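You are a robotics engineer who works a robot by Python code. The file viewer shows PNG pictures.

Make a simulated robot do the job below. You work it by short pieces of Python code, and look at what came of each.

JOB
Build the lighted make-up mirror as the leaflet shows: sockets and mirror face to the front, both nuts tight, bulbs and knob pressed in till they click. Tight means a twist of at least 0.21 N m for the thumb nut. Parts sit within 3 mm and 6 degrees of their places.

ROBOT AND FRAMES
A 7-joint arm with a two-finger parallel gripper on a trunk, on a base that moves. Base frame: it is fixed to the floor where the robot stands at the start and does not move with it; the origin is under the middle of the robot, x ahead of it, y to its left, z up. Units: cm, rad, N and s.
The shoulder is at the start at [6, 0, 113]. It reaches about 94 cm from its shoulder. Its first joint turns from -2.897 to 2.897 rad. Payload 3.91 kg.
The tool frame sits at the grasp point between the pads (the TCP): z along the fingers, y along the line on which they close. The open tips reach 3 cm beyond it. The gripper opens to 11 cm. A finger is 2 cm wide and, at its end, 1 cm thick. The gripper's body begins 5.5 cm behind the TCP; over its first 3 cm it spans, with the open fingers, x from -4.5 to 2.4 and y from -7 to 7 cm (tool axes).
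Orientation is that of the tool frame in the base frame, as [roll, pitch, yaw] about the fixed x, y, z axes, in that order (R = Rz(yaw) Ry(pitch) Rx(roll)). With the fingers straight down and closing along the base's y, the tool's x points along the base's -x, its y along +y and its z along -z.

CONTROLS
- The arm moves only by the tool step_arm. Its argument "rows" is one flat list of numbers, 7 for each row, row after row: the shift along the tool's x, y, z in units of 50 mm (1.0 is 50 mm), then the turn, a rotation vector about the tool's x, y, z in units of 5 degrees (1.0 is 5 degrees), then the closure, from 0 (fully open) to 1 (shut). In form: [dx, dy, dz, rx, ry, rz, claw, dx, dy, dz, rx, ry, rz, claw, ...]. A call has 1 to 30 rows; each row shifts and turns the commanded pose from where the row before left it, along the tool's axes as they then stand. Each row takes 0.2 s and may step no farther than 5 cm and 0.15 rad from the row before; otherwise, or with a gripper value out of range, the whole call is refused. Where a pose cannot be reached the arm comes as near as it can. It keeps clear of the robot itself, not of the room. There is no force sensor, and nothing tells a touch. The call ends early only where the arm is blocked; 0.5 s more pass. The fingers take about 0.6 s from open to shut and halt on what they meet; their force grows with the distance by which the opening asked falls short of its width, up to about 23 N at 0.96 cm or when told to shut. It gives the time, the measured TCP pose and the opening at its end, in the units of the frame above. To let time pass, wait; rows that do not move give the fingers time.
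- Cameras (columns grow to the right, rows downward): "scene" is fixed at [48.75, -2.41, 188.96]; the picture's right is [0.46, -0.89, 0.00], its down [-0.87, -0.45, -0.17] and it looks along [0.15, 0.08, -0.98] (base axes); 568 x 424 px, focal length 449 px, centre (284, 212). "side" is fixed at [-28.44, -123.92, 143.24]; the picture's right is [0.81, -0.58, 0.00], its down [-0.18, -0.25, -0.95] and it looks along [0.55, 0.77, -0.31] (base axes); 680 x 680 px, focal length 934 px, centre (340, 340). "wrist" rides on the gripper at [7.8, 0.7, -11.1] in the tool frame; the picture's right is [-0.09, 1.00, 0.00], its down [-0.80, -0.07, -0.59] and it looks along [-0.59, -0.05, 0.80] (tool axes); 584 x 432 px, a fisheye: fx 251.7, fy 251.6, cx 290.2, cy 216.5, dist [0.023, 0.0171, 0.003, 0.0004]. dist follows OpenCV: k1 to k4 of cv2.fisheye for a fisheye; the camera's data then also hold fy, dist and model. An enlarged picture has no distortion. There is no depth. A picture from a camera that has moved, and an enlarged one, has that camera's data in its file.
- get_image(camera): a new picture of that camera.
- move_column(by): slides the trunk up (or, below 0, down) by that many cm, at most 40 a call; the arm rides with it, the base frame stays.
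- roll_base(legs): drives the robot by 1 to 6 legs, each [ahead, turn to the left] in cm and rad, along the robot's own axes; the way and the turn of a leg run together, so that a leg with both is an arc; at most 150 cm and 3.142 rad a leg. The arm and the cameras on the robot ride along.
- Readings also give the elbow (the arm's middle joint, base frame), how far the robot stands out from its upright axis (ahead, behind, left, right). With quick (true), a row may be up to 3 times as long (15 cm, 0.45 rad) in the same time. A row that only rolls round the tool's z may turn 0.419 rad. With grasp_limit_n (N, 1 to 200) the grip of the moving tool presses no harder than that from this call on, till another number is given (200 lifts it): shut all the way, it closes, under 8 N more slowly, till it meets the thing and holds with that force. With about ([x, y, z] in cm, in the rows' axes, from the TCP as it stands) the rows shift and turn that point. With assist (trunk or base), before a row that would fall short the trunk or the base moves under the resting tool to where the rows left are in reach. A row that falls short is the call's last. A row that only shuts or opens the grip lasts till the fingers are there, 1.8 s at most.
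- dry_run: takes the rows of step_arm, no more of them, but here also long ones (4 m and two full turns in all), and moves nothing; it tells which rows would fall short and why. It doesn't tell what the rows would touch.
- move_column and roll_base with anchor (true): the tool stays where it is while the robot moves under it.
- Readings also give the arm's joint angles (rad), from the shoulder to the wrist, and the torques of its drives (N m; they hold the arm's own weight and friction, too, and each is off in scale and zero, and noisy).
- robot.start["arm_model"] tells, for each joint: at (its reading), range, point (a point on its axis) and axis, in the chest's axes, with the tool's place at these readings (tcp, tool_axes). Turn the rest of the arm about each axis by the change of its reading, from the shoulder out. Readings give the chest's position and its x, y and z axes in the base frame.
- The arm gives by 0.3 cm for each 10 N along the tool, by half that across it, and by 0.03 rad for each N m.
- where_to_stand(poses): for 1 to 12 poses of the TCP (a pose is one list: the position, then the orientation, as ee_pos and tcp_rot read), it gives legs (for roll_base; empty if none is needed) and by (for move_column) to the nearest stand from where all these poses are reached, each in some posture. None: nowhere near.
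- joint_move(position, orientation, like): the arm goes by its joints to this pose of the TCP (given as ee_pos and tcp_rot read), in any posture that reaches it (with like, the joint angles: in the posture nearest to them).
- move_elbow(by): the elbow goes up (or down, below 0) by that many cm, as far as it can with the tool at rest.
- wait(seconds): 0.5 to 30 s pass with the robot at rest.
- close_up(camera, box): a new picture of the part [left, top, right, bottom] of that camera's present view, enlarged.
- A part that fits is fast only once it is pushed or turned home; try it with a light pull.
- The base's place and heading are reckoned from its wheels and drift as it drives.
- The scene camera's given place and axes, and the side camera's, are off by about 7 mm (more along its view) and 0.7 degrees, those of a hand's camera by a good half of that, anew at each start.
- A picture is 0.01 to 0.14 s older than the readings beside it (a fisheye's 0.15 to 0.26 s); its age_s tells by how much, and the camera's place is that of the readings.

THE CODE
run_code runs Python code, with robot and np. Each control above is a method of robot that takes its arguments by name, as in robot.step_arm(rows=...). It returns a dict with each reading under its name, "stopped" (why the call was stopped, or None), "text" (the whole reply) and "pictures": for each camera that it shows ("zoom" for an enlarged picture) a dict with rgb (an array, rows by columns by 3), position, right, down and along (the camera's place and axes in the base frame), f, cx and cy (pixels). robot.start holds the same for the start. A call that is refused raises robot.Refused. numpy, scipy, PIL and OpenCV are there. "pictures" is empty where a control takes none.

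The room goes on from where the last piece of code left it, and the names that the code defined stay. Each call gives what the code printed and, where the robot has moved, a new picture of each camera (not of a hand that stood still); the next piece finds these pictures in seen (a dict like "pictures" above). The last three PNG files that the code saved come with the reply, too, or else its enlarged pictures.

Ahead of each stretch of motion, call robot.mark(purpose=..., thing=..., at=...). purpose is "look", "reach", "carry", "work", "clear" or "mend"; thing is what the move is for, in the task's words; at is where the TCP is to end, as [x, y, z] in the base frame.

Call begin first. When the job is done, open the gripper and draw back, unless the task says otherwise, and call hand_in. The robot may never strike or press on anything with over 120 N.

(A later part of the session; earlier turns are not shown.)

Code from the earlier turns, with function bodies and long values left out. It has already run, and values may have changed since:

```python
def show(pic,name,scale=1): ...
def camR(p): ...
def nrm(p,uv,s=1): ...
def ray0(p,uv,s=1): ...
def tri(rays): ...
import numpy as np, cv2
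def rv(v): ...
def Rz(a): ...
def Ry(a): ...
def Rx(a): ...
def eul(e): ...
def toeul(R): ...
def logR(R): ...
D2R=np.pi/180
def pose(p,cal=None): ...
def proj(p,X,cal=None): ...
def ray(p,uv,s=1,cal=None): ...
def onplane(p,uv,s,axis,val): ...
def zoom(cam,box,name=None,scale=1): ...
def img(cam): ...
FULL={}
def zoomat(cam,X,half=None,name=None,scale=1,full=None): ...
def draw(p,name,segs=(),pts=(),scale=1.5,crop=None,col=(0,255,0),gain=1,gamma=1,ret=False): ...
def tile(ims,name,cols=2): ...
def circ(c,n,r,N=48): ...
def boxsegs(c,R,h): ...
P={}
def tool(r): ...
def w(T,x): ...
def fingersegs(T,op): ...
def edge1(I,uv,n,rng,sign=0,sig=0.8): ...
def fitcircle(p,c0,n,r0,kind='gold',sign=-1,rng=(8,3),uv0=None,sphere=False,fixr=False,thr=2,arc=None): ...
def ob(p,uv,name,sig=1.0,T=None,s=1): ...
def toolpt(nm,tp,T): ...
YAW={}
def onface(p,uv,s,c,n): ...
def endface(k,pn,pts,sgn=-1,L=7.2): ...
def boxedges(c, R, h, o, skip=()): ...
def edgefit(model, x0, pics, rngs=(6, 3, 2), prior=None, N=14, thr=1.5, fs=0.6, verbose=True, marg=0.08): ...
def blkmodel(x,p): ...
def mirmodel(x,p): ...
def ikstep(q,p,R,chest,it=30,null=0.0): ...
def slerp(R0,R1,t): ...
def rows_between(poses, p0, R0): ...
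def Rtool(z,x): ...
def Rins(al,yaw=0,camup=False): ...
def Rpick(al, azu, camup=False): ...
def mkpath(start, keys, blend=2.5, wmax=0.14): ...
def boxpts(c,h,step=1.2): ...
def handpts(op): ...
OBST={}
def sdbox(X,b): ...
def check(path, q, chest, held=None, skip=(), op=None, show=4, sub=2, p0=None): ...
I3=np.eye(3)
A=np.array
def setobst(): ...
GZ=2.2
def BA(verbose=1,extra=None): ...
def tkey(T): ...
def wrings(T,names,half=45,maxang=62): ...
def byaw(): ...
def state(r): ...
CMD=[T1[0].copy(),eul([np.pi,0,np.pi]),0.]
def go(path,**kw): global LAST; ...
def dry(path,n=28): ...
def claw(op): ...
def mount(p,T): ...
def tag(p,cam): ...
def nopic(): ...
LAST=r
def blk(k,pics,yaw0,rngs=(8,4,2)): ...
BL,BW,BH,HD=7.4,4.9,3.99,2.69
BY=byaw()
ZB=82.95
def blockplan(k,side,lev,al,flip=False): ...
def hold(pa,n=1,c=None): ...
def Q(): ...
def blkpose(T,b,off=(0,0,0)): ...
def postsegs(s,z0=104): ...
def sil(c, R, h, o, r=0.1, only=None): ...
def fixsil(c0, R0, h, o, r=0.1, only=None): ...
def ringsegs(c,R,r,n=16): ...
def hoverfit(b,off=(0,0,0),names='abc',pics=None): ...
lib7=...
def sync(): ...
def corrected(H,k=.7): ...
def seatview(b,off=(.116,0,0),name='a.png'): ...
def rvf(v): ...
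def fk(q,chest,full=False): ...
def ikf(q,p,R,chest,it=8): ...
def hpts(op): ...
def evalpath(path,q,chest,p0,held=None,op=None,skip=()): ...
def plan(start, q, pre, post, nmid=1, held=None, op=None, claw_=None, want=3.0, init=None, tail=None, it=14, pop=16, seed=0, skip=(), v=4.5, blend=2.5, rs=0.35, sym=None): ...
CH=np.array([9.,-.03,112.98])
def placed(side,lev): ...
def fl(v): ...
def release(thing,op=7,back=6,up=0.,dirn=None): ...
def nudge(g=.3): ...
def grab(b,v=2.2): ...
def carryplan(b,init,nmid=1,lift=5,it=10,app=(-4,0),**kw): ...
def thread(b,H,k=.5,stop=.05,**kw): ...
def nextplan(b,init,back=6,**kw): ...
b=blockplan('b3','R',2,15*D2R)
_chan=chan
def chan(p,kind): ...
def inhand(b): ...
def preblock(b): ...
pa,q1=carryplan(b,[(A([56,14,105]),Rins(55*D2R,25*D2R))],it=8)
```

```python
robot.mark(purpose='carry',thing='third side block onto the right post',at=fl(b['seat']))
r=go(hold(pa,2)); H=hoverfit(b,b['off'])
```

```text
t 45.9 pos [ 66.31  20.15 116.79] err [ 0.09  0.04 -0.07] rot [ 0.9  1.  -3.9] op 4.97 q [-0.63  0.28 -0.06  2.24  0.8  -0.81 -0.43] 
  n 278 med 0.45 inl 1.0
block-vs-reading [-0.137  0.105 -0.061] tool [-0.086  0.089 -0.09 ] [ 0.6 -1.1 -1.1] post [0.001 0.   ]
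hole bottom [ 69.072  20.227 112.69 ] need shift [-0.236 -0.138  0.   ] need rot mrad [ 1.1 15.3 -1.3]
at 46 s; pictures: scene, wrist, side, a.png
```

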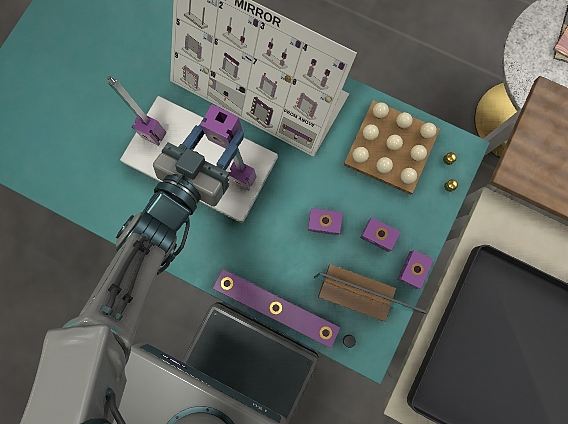

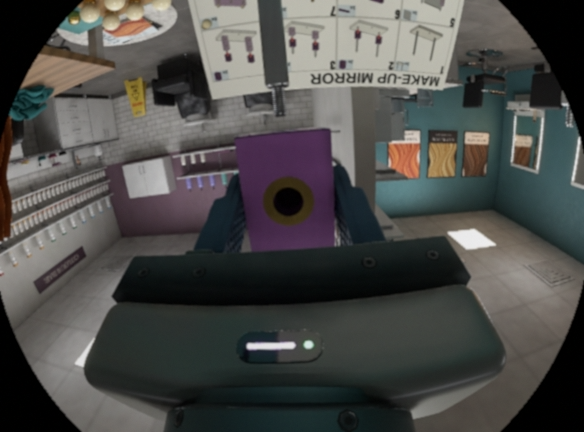

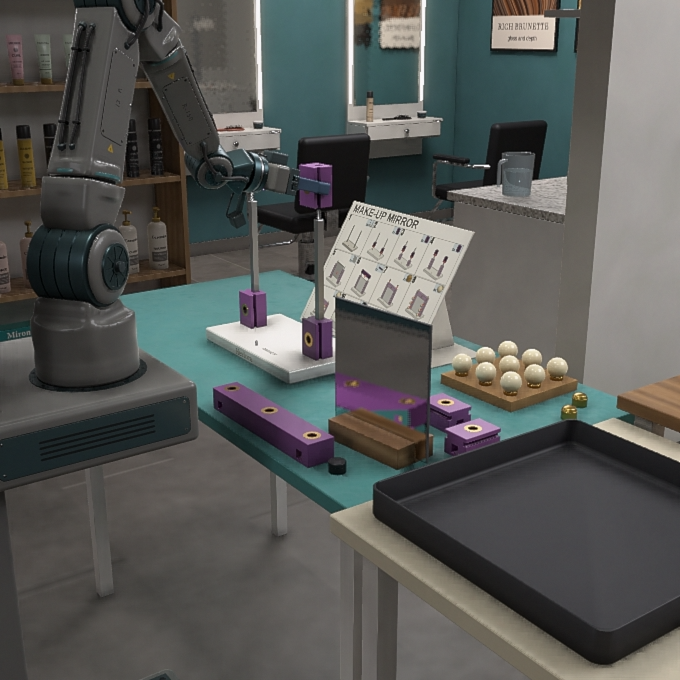

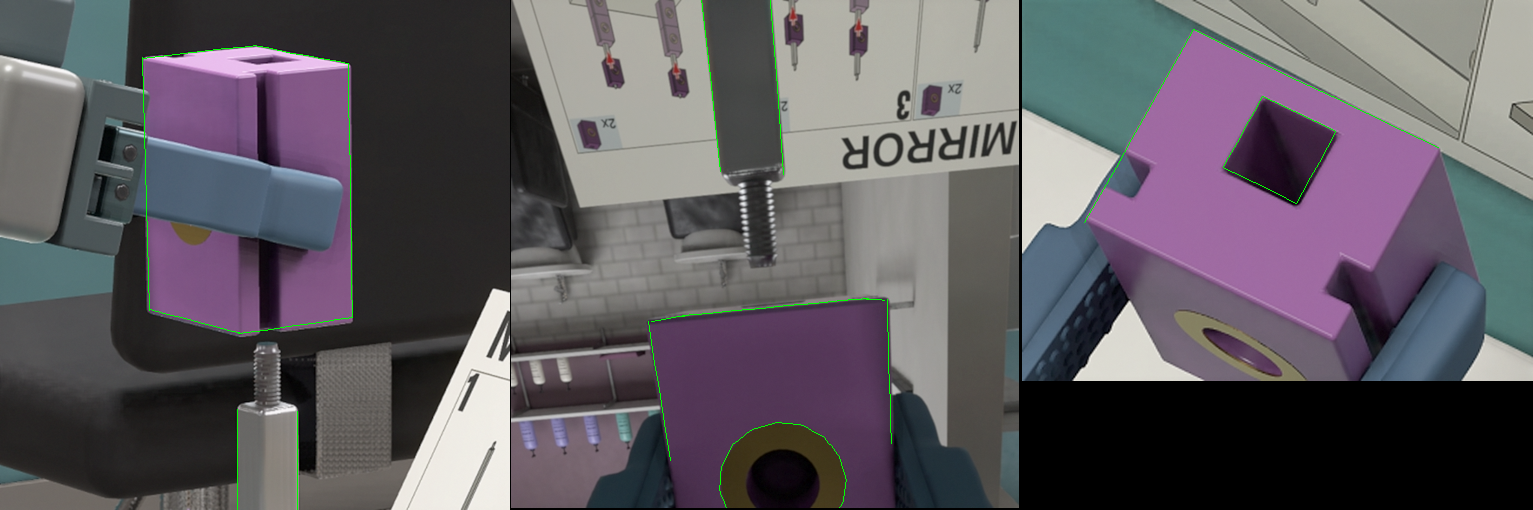

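```python
def seatview(b,name='a.png'):
    T=tool(LAST); X=P['post'+b['side']]; c=A([X[0],X[1],ZB+BL*(b['lev']-.5)])-Rz(BY)[:,0]*(HD-BH/2)
    FULL['wrist']=img('wrist'); ps=zoomat('side',c-[0,0,2],half=40); pw=zoomat('wrist',c-[2,0,3.7],half=70)
    tile([draw(ps,None,scale=.65,gamma=.7,ret=True),draw(pw,None,scale=.75,gamma=.7,ret=True)],name)
thread(b,H,k=.7,stop=0); seatview(b)
placed('R',2); b3=b
b=blockplan('b4','L',2,15*D2R); b['flip']=0
pa,q1=nextplan(b,[(A([58,10,100]),Rins(60*D2R,0))],it=8)
bb=blockplan('b4','L',2,15*D2R,True); bb['flip']=1
pb,q2=nextplan(bb,[(A([58,10,100]),Rins(60*D2R,20*D2R))],it=8)
```

```text
t 49.7 pos [66.25 20.07 94.52] err [ 0.23  0.1  -0.03] rot [ 1.8 -5.8 -3.3] op 4.97 q [-0.6   0.87 -0.02  2.21  0.6  -1.24 -0.02] 
[-1.06, -17.39, 0.72, -0.09, -0.04, -0.44, 0.04]
  cost 27.4 rows 19 short 0.0 margin 0.21 j 4 maxstep 0.17 err 0.0014 qend [ 0.08  0.85 -0.08  1.65  0.41  0.81  0.81] tail [ 0.1   0.97 -0.05  1.62  0.43  0.72  0.78]
  rows 19 ikerr 0.0 q [ 0.08  0.85 -0.08  1.65  0.41  0.81  0.81] margin 0.11 j 4 maxstep 0.17
    [(2.83, 'finger', 'colR', 0), (3.15, 'finger', 'b4', 18), (3.71, 'body', 'mirror', 12), (5.07, 'finger', 'postR', 1)]
  cost 26.3 rows 20 short 0.0 margin 0.25 j 4 maxstep 0.17 err 0.002 qend [-0.04  0.78  0.05  1.81 -0.55  0.57 -1.35] tail [-0.07  0.9  -0.    1.78 -0.59  0.47 -1.28]
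  rows 20 ikerr 0.0 q [-0.04  0.78  0.05  1.81 -0.55  0.57 -1.35] margin 0.15 j 4 maxstep 0.17
    [(1.37, 'finger', 'colR', 9), (3.15, 'finger', 'b4', 19), (3.39, 'body', 'postR', 10), (3.66, 'body', 'colR', 12)]
at 50 s; pictures: scene, wrist, side, a.png
```

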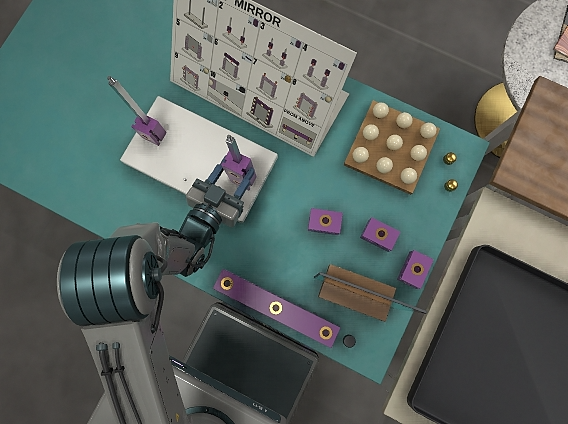

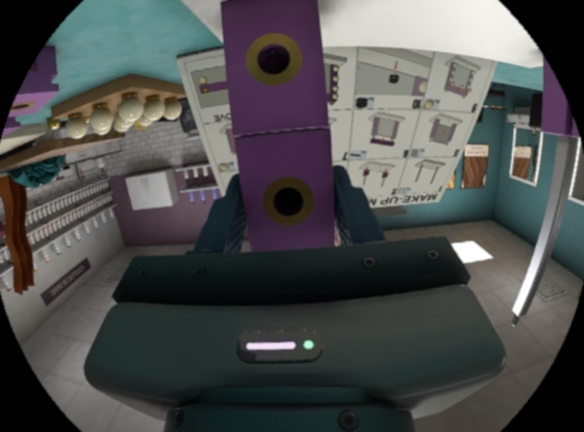

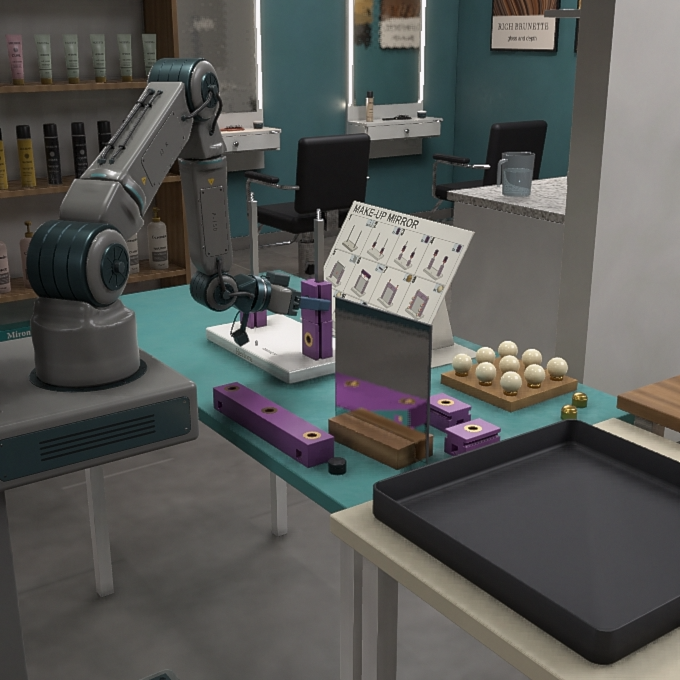

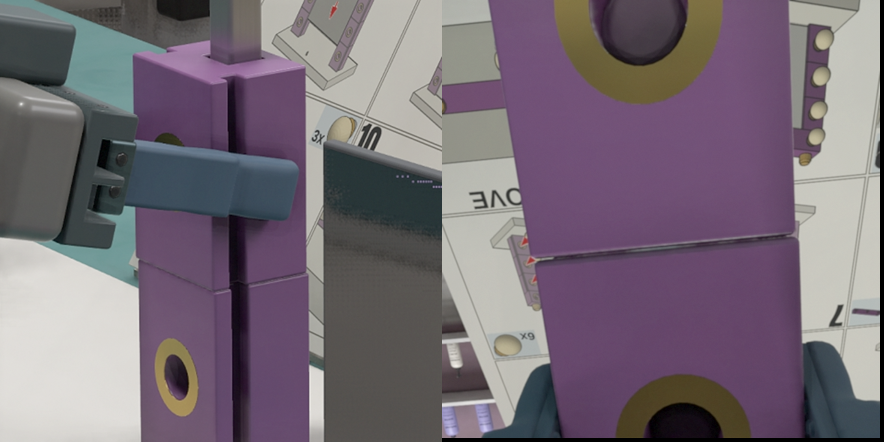

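```python
release('third side block'); nudge(); robot.mark(purpose='reach',thing='fourth side block',at=fl(b['pp']))
r=go(hold(pa,1)); nudge(); f=preblock(b)
```

```text
t 51.4 pos [60.26 20.25 96.09] err [ 0.01  0.24 -0.07] rot [-1.2  0.3  1. ] op 6.97 q [-0.66  0.8   0.02  2.37  0.68 -1.33  0.01] 
t 55.8 pos [67.89 -2.53 90.23] err [-0.09 -0.08  0.17] rot [-1.5  2.1 -4.2] op 6.97 q [ 0.08  0.84 -0.08  1.65  0.41  0.81  0.81] 
ring (72, np.float64(1.406), array([ 0.041, -0.13 ,  0.   ]))
at 56 s; pictures: scene, wrist, side, a.png
```

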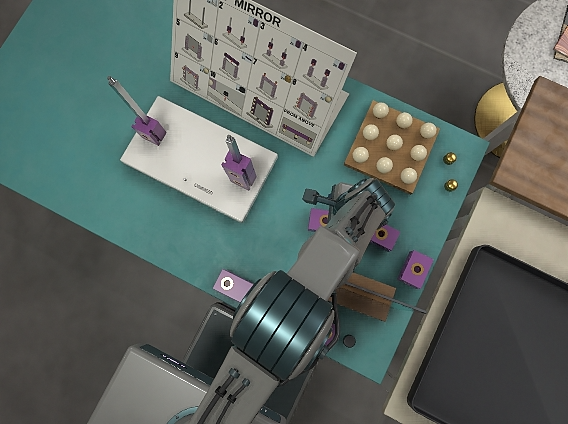

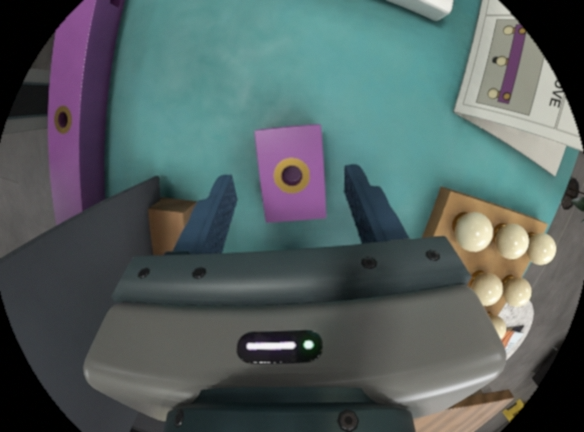

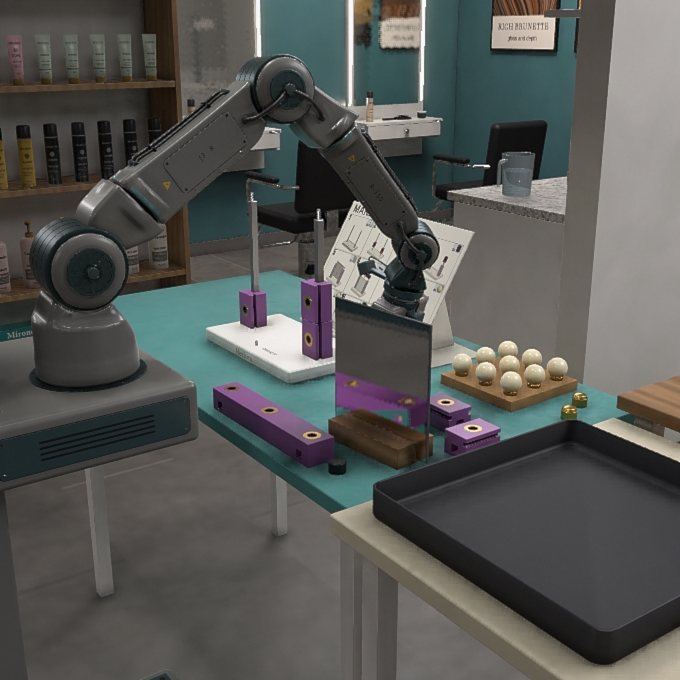

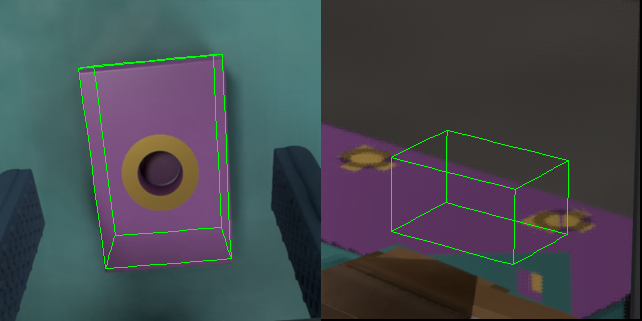

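```python
grab(b); inhand(b); nopic()
b['hov']=b['hov']+[.1,-.05,0]
pa,q1=carryplan(b,[(A([62,8,108]),slerp(b['Rp'],b['Ri'],.3)),(A([58,28,118]),slerp(b['Rp'],b['Ri'],.7))],it=10,app=(-3,-3)); check(pa,Q(),CH,held=b['held'],op=5,skip=[('held','table')]);
```

```text
t 58.1 pos [68.15 -2.45 83.95] err [ 0.17 -0.   -0.11] rot [-1.5  2.1 -2.2] op 4.95 q [ 0.09  0.97 -0.06  1.61  0.44  0.72  0.78] 
ring n 72 r 1.409 offset [0.139 0.002 0.079]
  cost 34.4 rows 24 short 0.17 margin 0.33 j 7 maxstep 0.21 err 0.002 qend [-0.94  0.63  0.03  1.62 -1.76  0.95  2.23] tail [-0.97  1.05 -0.01  1.59 -1.98  1.05  2.67]
  rows 24 ikerr 0.0001 q [-0.94  0.63  0.02  1.62 -1.76  0.95  2.23] margin 0.55 j 4 maxstep 0.21
    [(0.79, 'held', 'postL', 23), (1.21, 'finger', 'table', 0), (3.76, 'finger', 'postL', 23), (4.63, 'body', 'mirror', 4)]
at 58 s; pictures: scene, wrist, side, z.png
```

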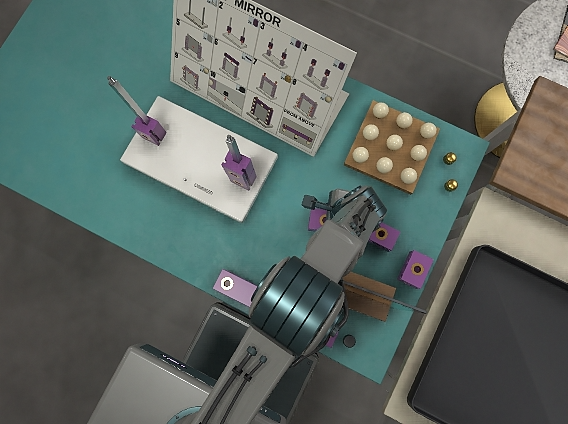

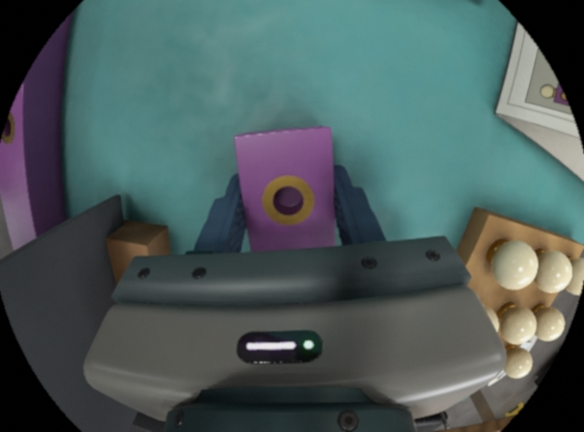

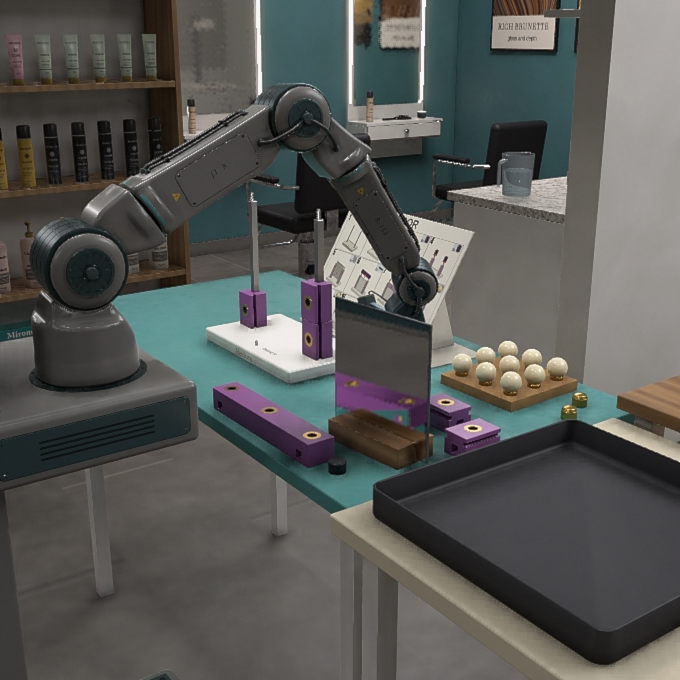

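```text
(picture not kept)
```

```python
lib7=lib7.replace("[(ps,.75),(pw,.87),(pt,.9)]","[(ps,.55),(pw,.64),(pt,.66)]"); exec(lib7)
robot.mark(purpose='carry',thing='fourth side block onto the left post',at=fl(b['seat']))
r=go(hold(pa,2)); H=hoverfit(b,b['off'])
```

```text
t 63.4 pos [ 66.21  45.22 116.95] err [-0.06  0.19  0.09] rot [1.  5.  2.1] op 4.95 q [-0.95  0.63  0.03  1.62 -1.75  0.95  2.22] 
  n 273 med 0.39 inl 0.99
block-vs-reading [-0.245 -0.029 -0.149] tool [-0.242 -0.047 -0.168] [ 2.4 -1.1  0.1] post [ 0.003 -0.007]
hole bottom [ 68.72   45.246 112.664] need shift [ 0.272 -0.191  0.   ] need rot mrad [-15.7   4.5  -9.8]
at 63 s; pictures: scene, wrist, side, a.png
```

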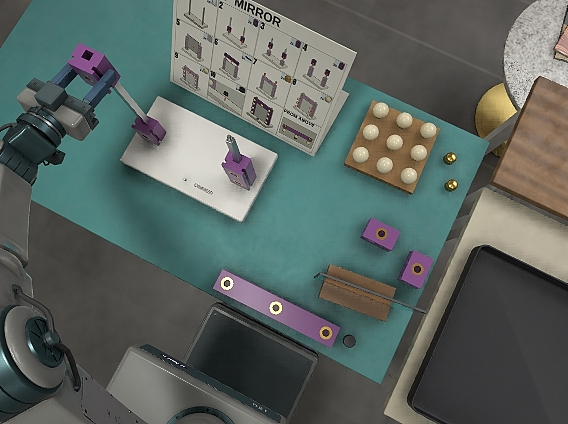

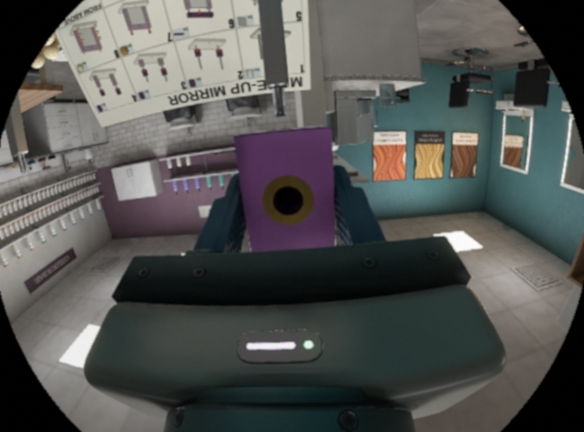

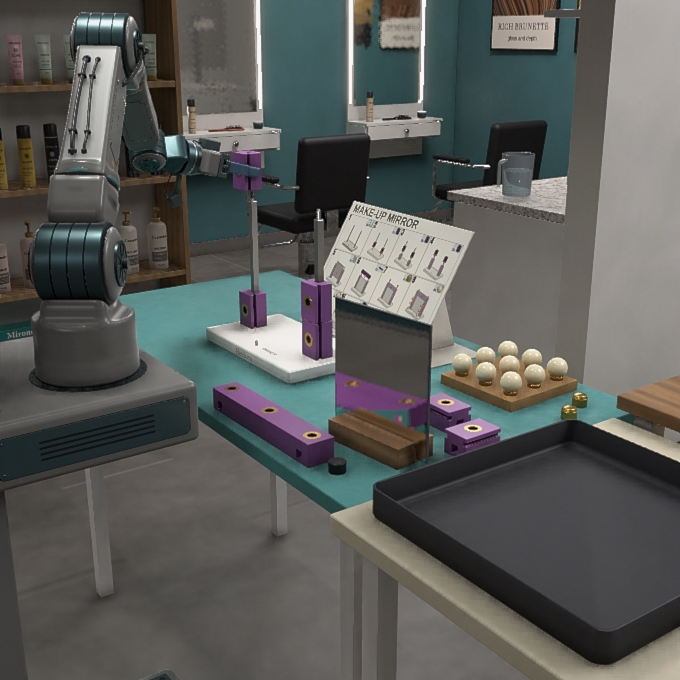

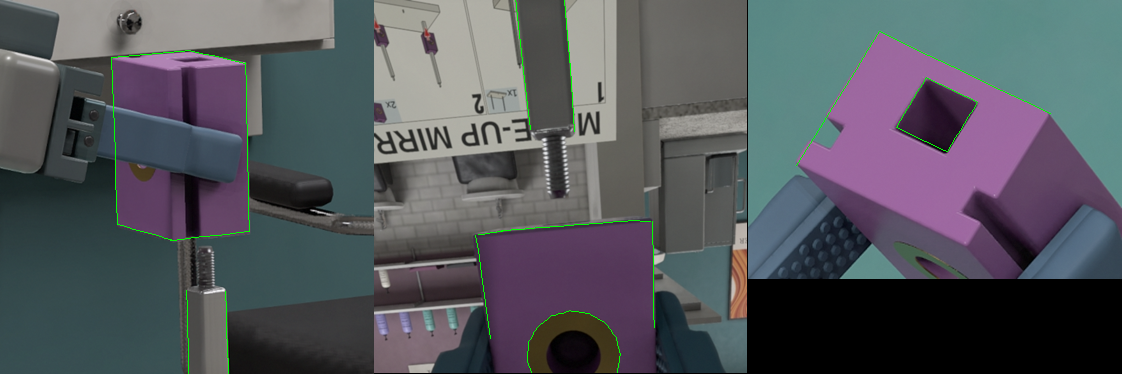

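```python
def softd(H,g=.35):
    e=tool(LAST)[0]-CMD[0]; H['d']=H['d']+g*A([e[0],e[1],0])
softd(H); thread(b,H,k=.5,stop=0); seatview(b)
placed('L',2)
b=blockplan('b5','R',3,15*D2R); b['flip']=0
pa,q1=nextplan(b,[(A([56,25,102]),Rins(45*D2R,-20*D2R)),(A([62,-2,108]),slerp(b['Ri'],b['Rp'],.8))],it=10)
```

```text
t 66.9 pos [66.62 45.04 94.72] err [0.09 0.09 0.17] rot [ 2.  -0.3 -2.1] op 4.95 q [-0.96  1.05 -0.    1.58 -1.98  1.05  2.65] 
[0.01, -24.39, -0.94, -5.44, -0.45, 0.96, 0.02]
  cost 33.5 rows 21 short 0.0 margin 0.33 j 7 maxstep 0.19 err 0.0014 qend [0.45 0.93 0.15 1.46 0.17 0.85 1.11] tail [0.45 1.05 0.15 1.43 0.17 0.77 1.09]
  rows 21 ikerr 0.0001 q [0.45 0.93 0.15 1.46 0.17 0.85 1.11] margin 0.32 j 7 maxstep 0.19
    [(2.5, 'finger', 'colL', 0), (3.15, 'finger', 'b5', 20), (4.16, 'body', 'mirror', 15), (4.5, 'finger', 'mirror', 13)]
at 67 s; pictures: scene, wrist, side, a.png
```

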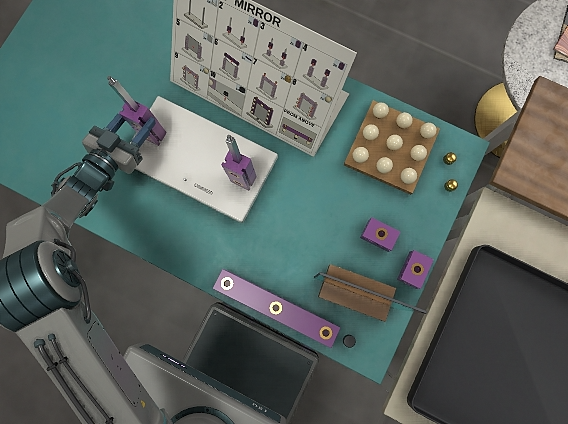

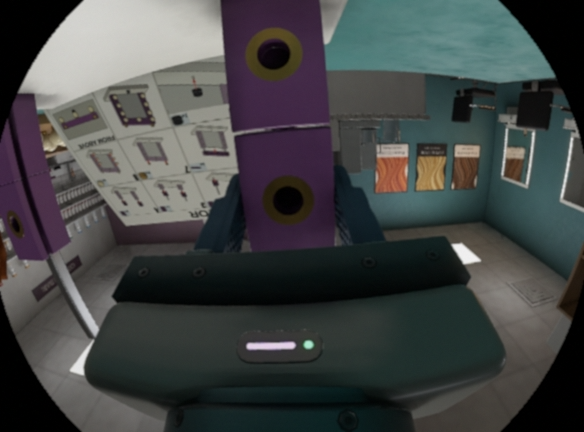

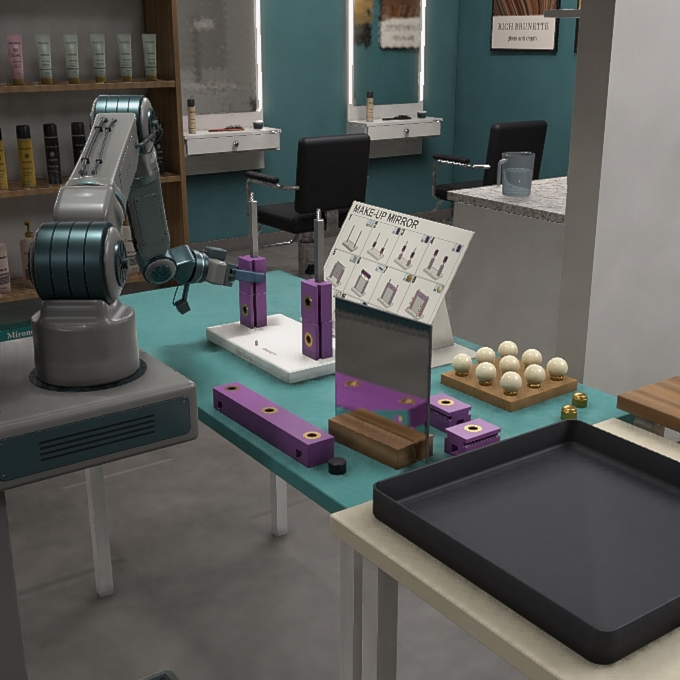

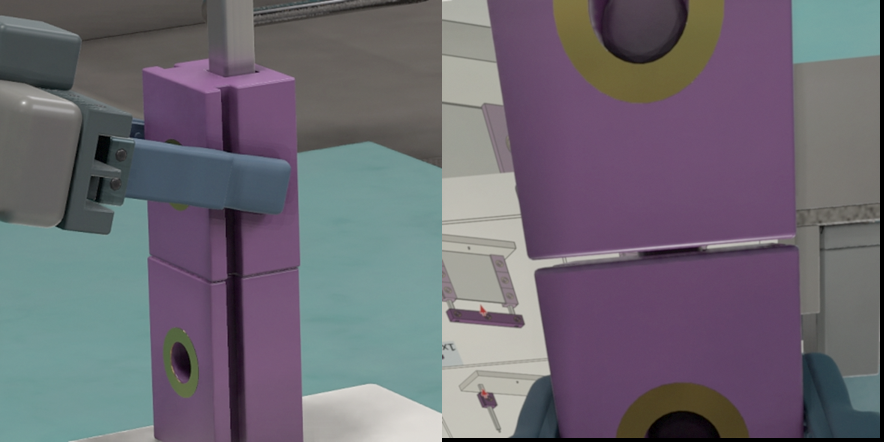

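```python
def release(thing,op=7,back=6,up=0.,dirn=None,dn=0.):
    d=-CMD[1][:,2] if dirn is None else np.asarray(dirn,float); e=CMD[0]+d*back+[0,0,up]
    robot.mark(purpose='clear',thing=thing,at=fl(e)); p=CMD[0]-[0,0,dn]
    pa=([(p,CMD[1].copy(),CMD[2])] if dn else [])+[(p,CMD[1].copy(),claw(op))]; pa+=mkpath(pa[-1],[(e,None,None,3)],blend=1.5)
    return go(pa)
release('fourth side block',dn=.15); nudge(); robot.mark(purpose='reach',thing='fifth side block',at=fl(b['pp']))
r=go(hold(pa,1)); nudge(); f=preblock(b)
```

```text
t 68.8 pos [60.66 45.2  96.13] err [-0.08  0.17  0.01] rot [ 2.  -0.3 -0.1] op 6.94 q [-1.03  0.97  0.03  1.72 -1.93  1.14  2.69] 
t 73.4 pos [ 70.82 -15.44  90.07] err [-0.01  0.02  0.01] rot [0.2 1.5 0.8] op 6.94 q [0.45 0.93 0.15 1.46 0.17 0.85 1.11] 
ring (72, np.float64(1.396), array([ 0.087, -0.049,  0.   ]))
at 73 s; pictures: scene, wrist, side, a.png
```

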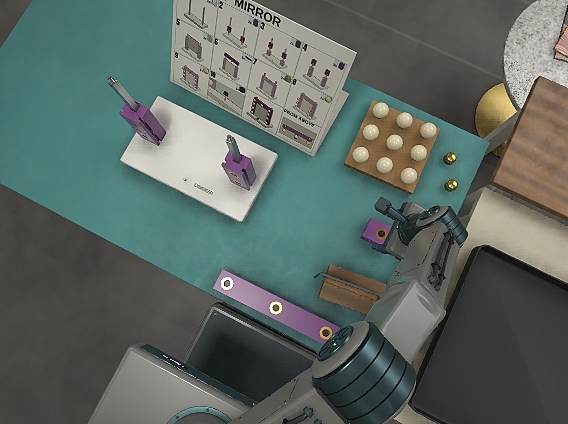

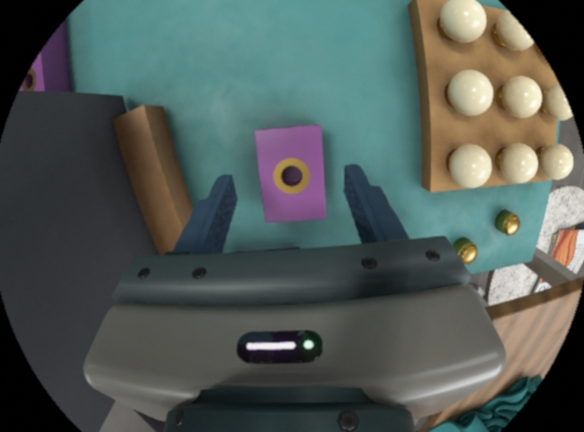

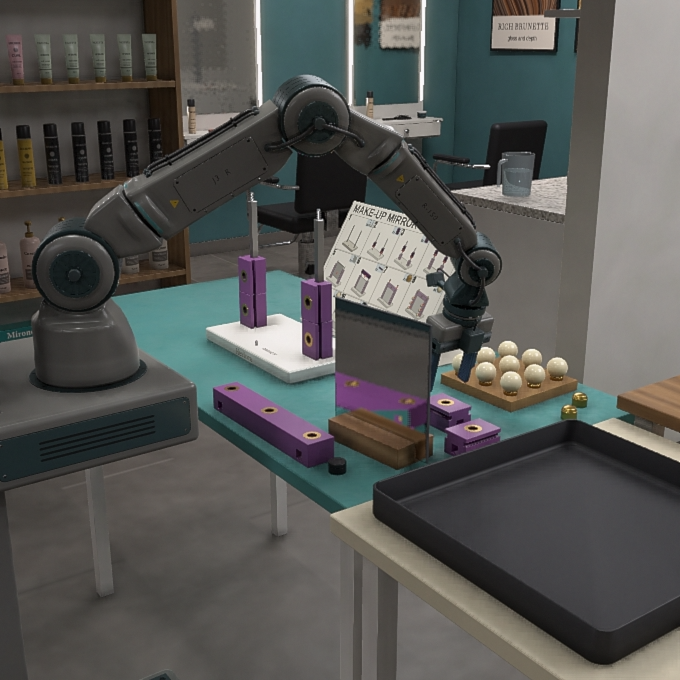

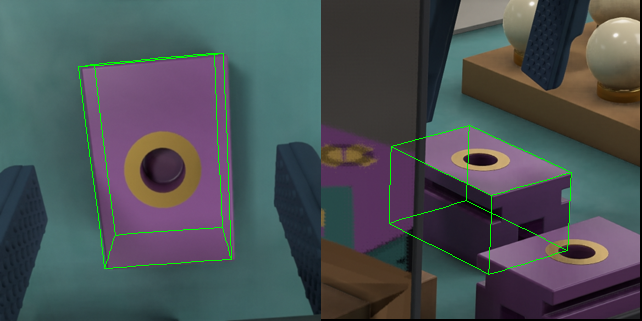

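```python
check(mkpath(CMD,[(b['pp'],b['Rp'],None,2)]),Q(),CH)
grab(b); inhand(b); nopic()
b['hov']=b['hov']+[.05,-.1,0]
pa,q1=carryplan(b,[(A([68,-6,107]),slerp(b['Rp'],b['Ri'],.25)),(A([62,8,118]),slerp(b['Rp'],b['Ri'],.7))],it=10,app=(-2,-3)); check(pa,Q(),CH,held=b['held'],op=5,skip=[('held','table')]);
```

```text
rows 6 ikerr 0.0001 q [0.45 1.05 0.15 1.43 0.17 0.77 1.09] margin 1.01 j 2 maxstep 0.03
    [(0.97, 'finger', 'table', 5), (1.05, 'finger', 'b5', 5), (4.69, 'body', 'b6', 5), (4.82, 'body', 'b5', 5)]
t 75.6 pos [ 70.92 -15.56  84.  ] err [ 0.09 -0.1  -0.06] rot [ 2.2  2.5 -3.9] op 4.99 q [0.45 1.05 0.14 1.43 0.18 0.77 1.09] 
ring n 72 r 1.393 offset [-0.01  -0.002 -0.064]
  cost 36.5 rows 23 short 0.17 margin 0.09 j 7 maxstep 0.25 err 0.002 qend [-0.43  0.28  0.15  2.25 -2.33  0.85  2.66] tail [-0.44  0.62  0.16  2.28 -2.51  1.16  2.91]
  rows 23 ikerr 0.0 q [-0.43  0.28  0.15  2.25 -2.33  0.85  2.66] margin 0.3 j 4 maxstep 0.25
    [(0.79, 'held', 'postR', 22), (1.28, 'finger', 'table', 0), (3.74, 'finger', 'postR', 22), (4.54, 'held', 'b6', 0)]
at 76 s; pictures: scene, wrist, side, z.png
```

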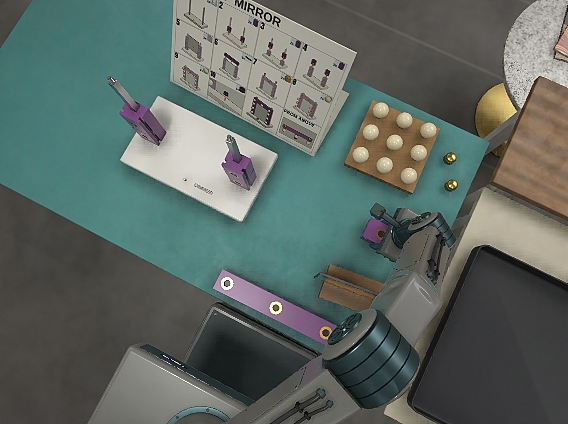

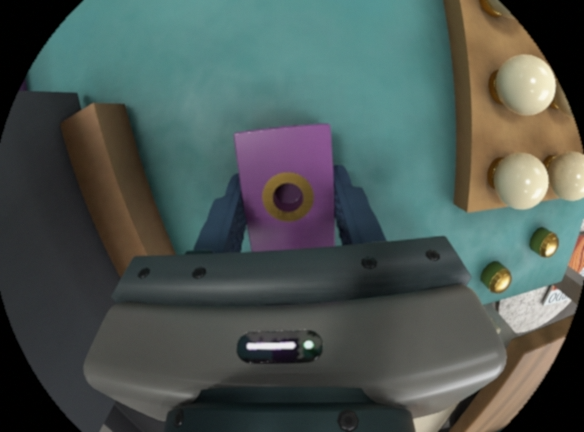

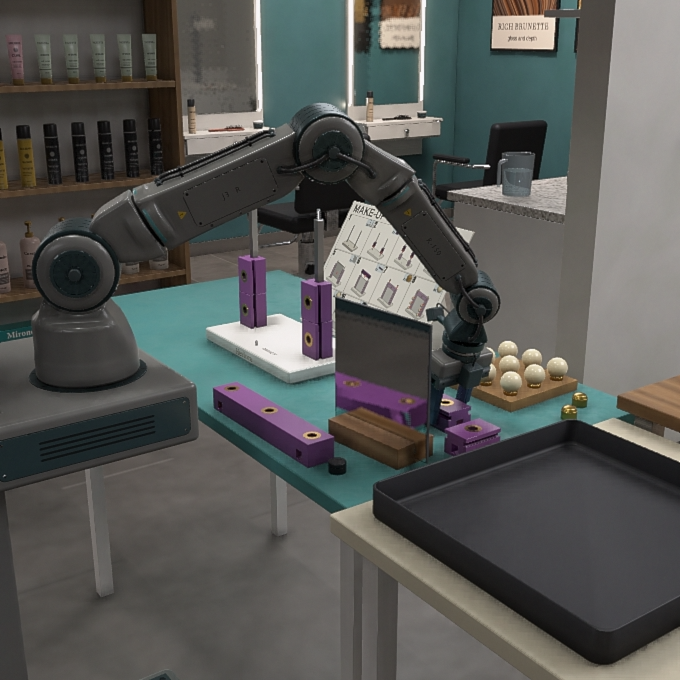

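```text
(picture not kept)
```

```python
robot.mark(purpose='carry',thing='fifth side block onto the right post',at=fl(b['seat']))
r=go(hold(pa,2)); H=hoverfit(b,b['off'])
```

```text
t 80.7 pos [ 66.19  19.89 116.77] err [ 0.12 -0.12 -0.09] rot [-1.4  1.  -0.8] op 4.99 q [-0.42  0.28  0.16  2.25 -2.33  0.85  2.66] 
  n 278 med 0.43 inl 1.0
block-vs-reading [-0.186  0.088 -0.024] tool [-0.155  0.079 -0.036] [ 1.2 -3.3 -0.2] post [ 0.002 -0.001]
hole bottom [ 68.899  19.978 112.467] need shift [-0.062  0.109  0.   ] need rot mrad [-5.8  3.2 -1.3]
at 81 s; pictures: scene, wrist, side, a.png
```

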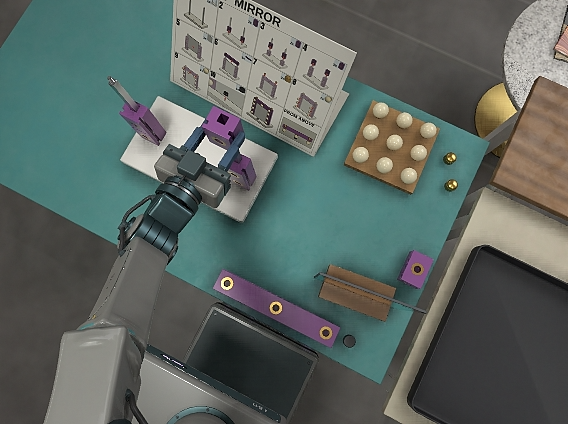

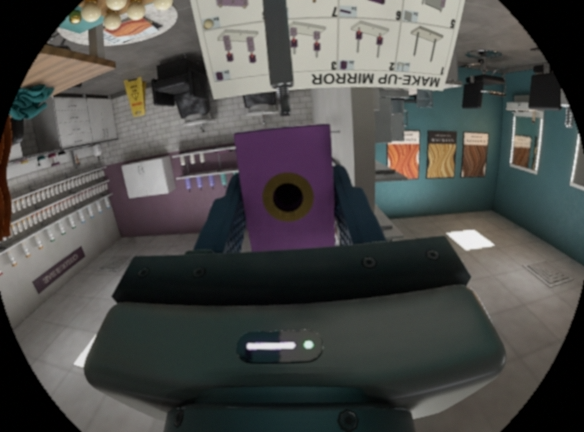

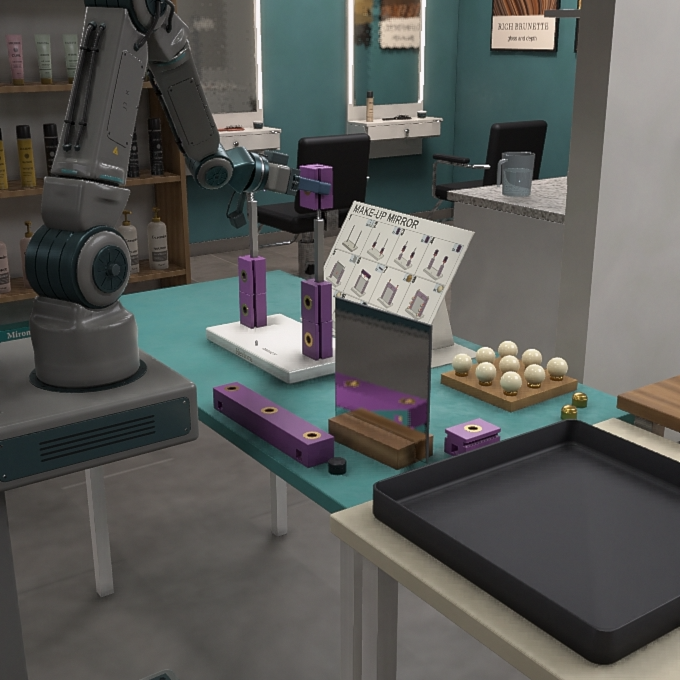

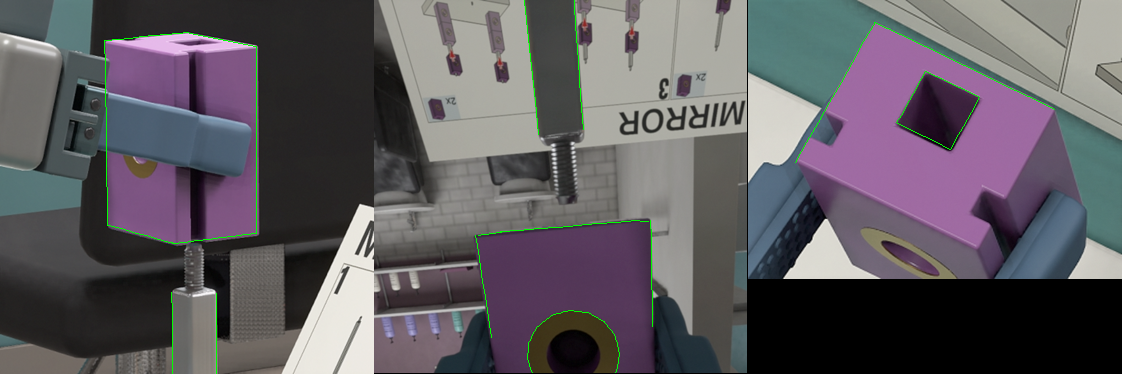

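```python
softd(H); thread(b,H,k=.5,stop=-.1); seatview(b)
placed('R',3)
b=blockplan('b6','L',3,25*D2R); b['flip']=0
pa,q1=nextplan(b,[(A([58,0,111]),Rins(55*D2R,-25*D2R)),(A([67,-22,107]),Rins(105*D2R,0))],it=10)
check(mkpath(pa[-1],[(b['pp'],b['Rp'],None,2)]),q1,CH)
```

```text
t 83.6 pos [ 66.19  20.05 102.36] err [ 0.14 -0.04  0.31] rot [ 5.9 -3.6  0.4] op 4.99 q [-0.41  0.66  0.19  2.27 -2.52  1.19  2.92] 
[-0.78, -15.49, 1.31, -2.37, -0.2, -0.02, -0.09]
  cost 38.8 rows 21 short 0.0 margin 0.08 j 7 maxstep 0.28 err 0.002 qend [ 0.47  1.14  0.17  1.05 -0.31  1.38 -0.25] tail [ 0.47  1.25  0.16  1.01 -0.32  1.32 -0.24]
  rows 21 ikerr 0.0 q [ 0.47  1.14  0.17  1.05 -0.31  1.38 -0.25] margin 0.06 j 7 maxstep 0.28
    [(2.74, 'finger', 'colR', 1), (3.04, 'finger', 'b6', 20), (4.81, 'finger', 'postR', 2), (5.05, 'finger', 'tray2', 20)]
  rows 6 ikerr 0.0001 q [ 0.47  1.25  0.16  1.01 -0.32  1.32 -0.24] margin 0.63 j 6 maxstep 0.03
    [(0.85, 'finger', 'table', 5), (1.05, 'finger', 'b6', 5), (2.84, 'body', 'tray2', 5), (4.28, 'finger', 'tray2', 5)]
at 84 s; pictures: scene, wrist, side, a.png
```

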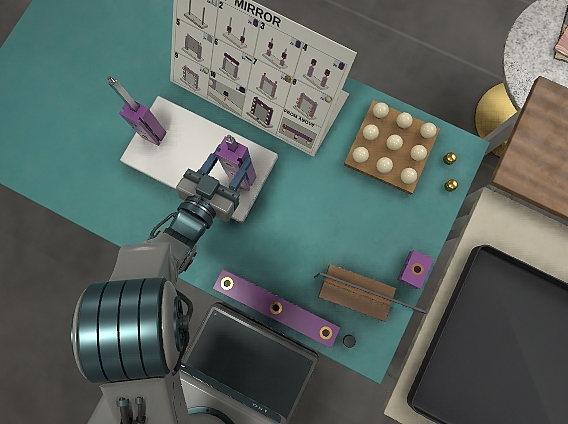

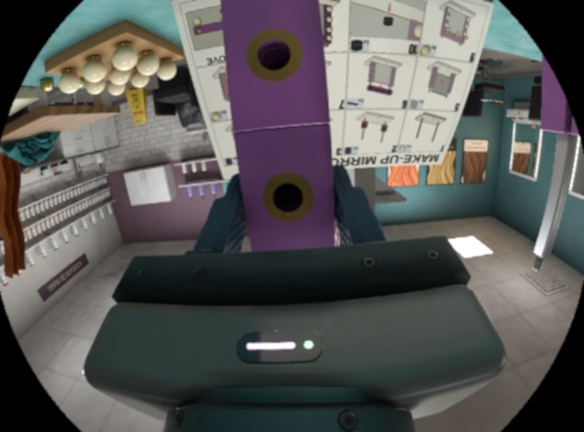

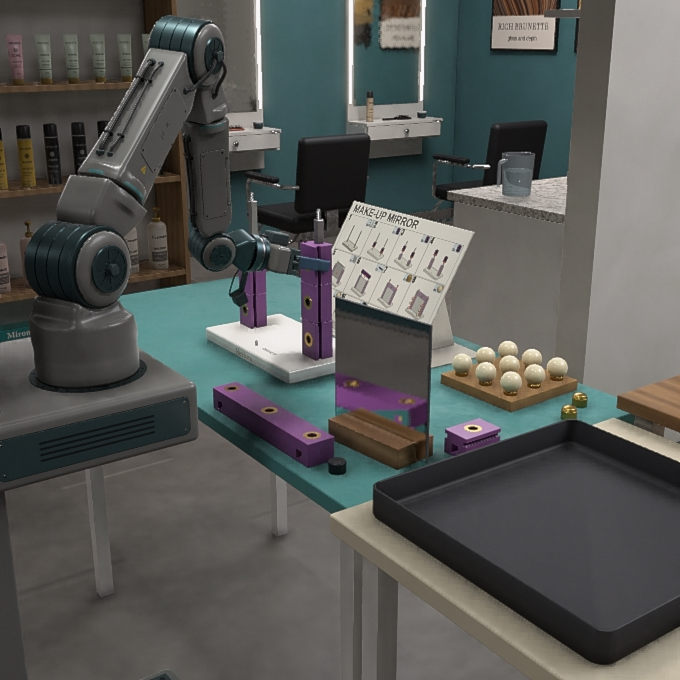

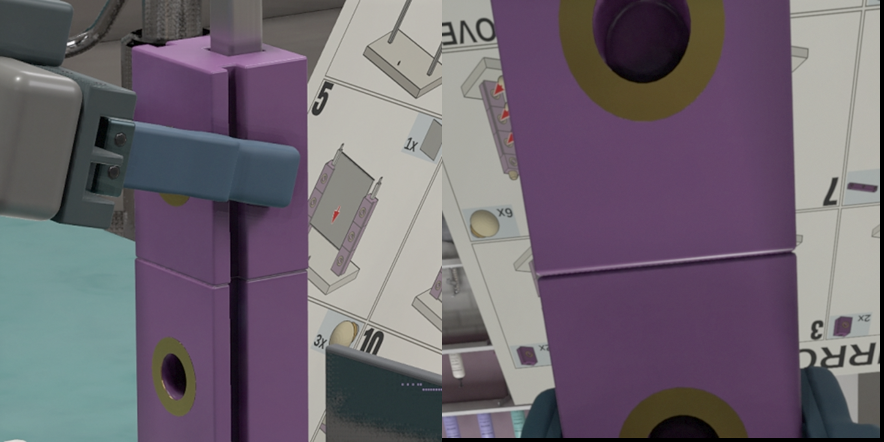

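```python
X,e=tri([ray(FULL['scene'],(481,246)),ray(FULL['side'],(577,422))]); print(X,e); print([onplane(FULL['scene'],uv,1,2,X[2]) for uv in[(468,258),(407,402)]])
assert onplane(FULL['scene'],(468,258),1,2,X[2])[1]<-34.5
release('fifth side block'); nudge(); robot.mark(purpose='reach',thing='sixth side block',at=fl(b['pp']))
r=go(hold(pa,1)); nudge(); f=preblock(b)
```

```text
[ 78.356 -36.232  85.752] [0.45236173542578334, 0.45236173542578906]
[array([ 74.163, -34.332,  85.752]), array([ 39.873, -34.593,  85.752])]
Traceback (most recent call last):
  File "code57", line 3, in <module>
    assert onplane(FULL['scene'],(468,258),1,2,X[2])[1]<-34.5
           ^^^^^^^^^^^^^^^^^^^^^^^^^^^^^^^^^^^^^^^^^^^^^^^^^^
AssertionError
at 84 s; pictures: none, as the robot has not moved
```

```python
OBST['tray2']=(A([59,-61.3,82]),I3,A([21,27,4]))
release('fifth side block'); nudge(); robot.mark(purpose='reach',thing='sixth side block',at=fl(b['pp']))
r=go(hold(pa,1)); nudge(); f=preblock(b)
```

```text
t 85.2 pos [ 60.33  20.27 103.73] err [0.07 0.14 0.12] rot [ 1.5  5.4 -0.2] op 6.98 q [-0.48  0.57  0.22  2.42 -2.43  1.25  2.94] 
t 89.8 pos [ 67.96 -25.73  89.85] err [-0.03 -0.11 -0.08] rot [-1.4 -2.3  1.6] op 6.98 q [ 0.46  1.14  0.14  1.06 -0.29  1.37 -0.26] 
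ring (72, np.float64(1.387), array([-0.035, -0.243,  0.   ]))
at 90 s; pictures: scene, wrist, side, a.png
```

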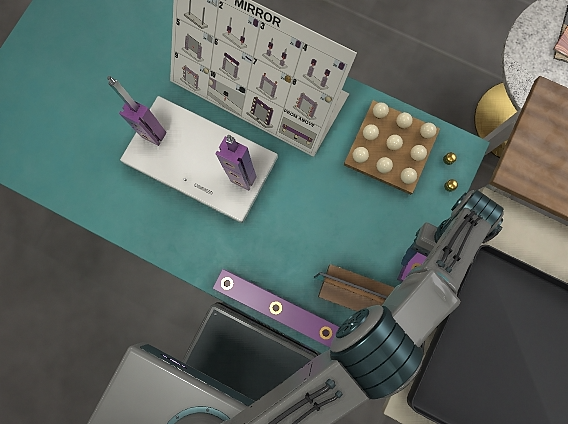

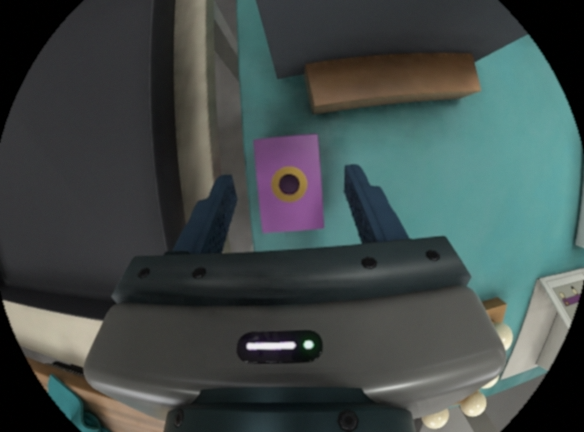

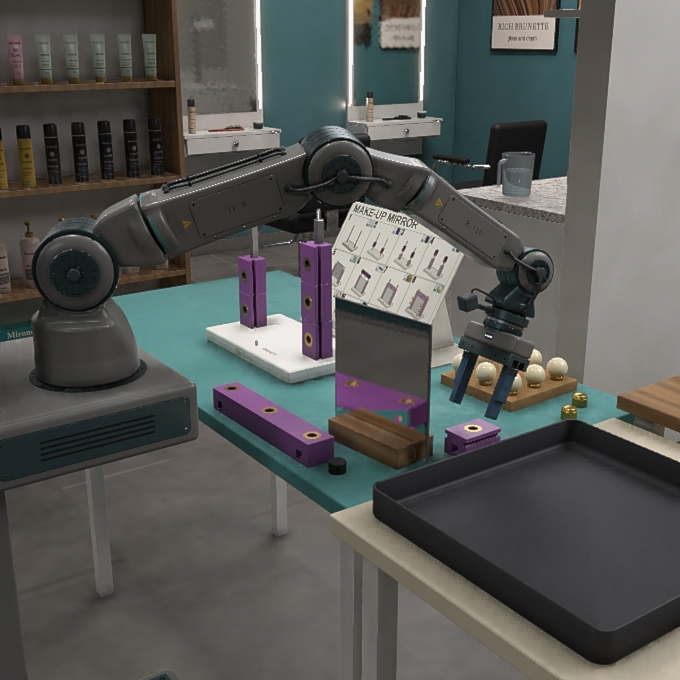

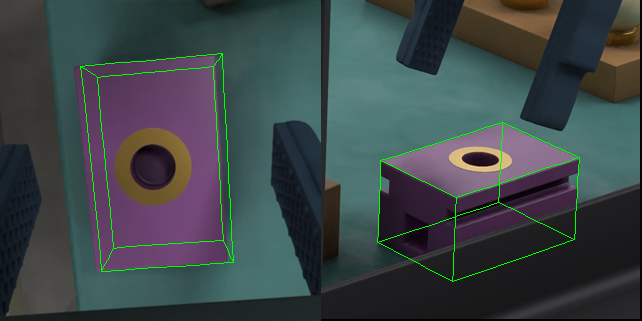

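```python
b['pp']=b['pp']+[0,-.17,0]; grab(b); inhand(b); nopic()
b['hov']=b['hov']+[.2,-.05,0]
pa,q1=carryplan(b,[(A([67,-20,110]),slerp(b['Rp'],b['Ri'],.2)),(A([59,18,121]),Rins(50*D2R,-10*D2R))],it=10,app=(-3,-3),lift=6); check(pa,Q(),CH,held=b['held'],op=5,skip=[('held','table')]);
```

```text
t 92.0 pos [ 67.9  -25.95  84.08] err [-0.09 -0.16  0.15] rot [-1.4 -4.3  0.6] op 4.96 q [ 0.46  1.25  0.12  1.01 -0.29  1.31 -0.26] 
ring n 72 r 1.392 offset [ 0.072  0.005 -0.072]
  cost 36.7 rows 25 short 0.16 margin 0.65 j 7 maxstep 0.17 err 0.0014 qend [-0.92  0.6   0.04  1.55 -1.51  0.85  1.99] tail [-0.96  0.81 -0.02  1.62 -1.73  0.83  2.35]
  rows 25 ikerr 0.0001 q [-0.92  0.6   0.04  1.55 -1.51  0.85  1.99] margin 0.6 j 4 maxstep 0.17
    [(0.79, 'held', 'postL', 24), (1.17, 'finger', 'table', 0), (1.97, 'body', 'tray2', 0), (2.34, 'held', 'holder', 2)]
at 92 s; pictures: scene, wrist, side, z.png
```

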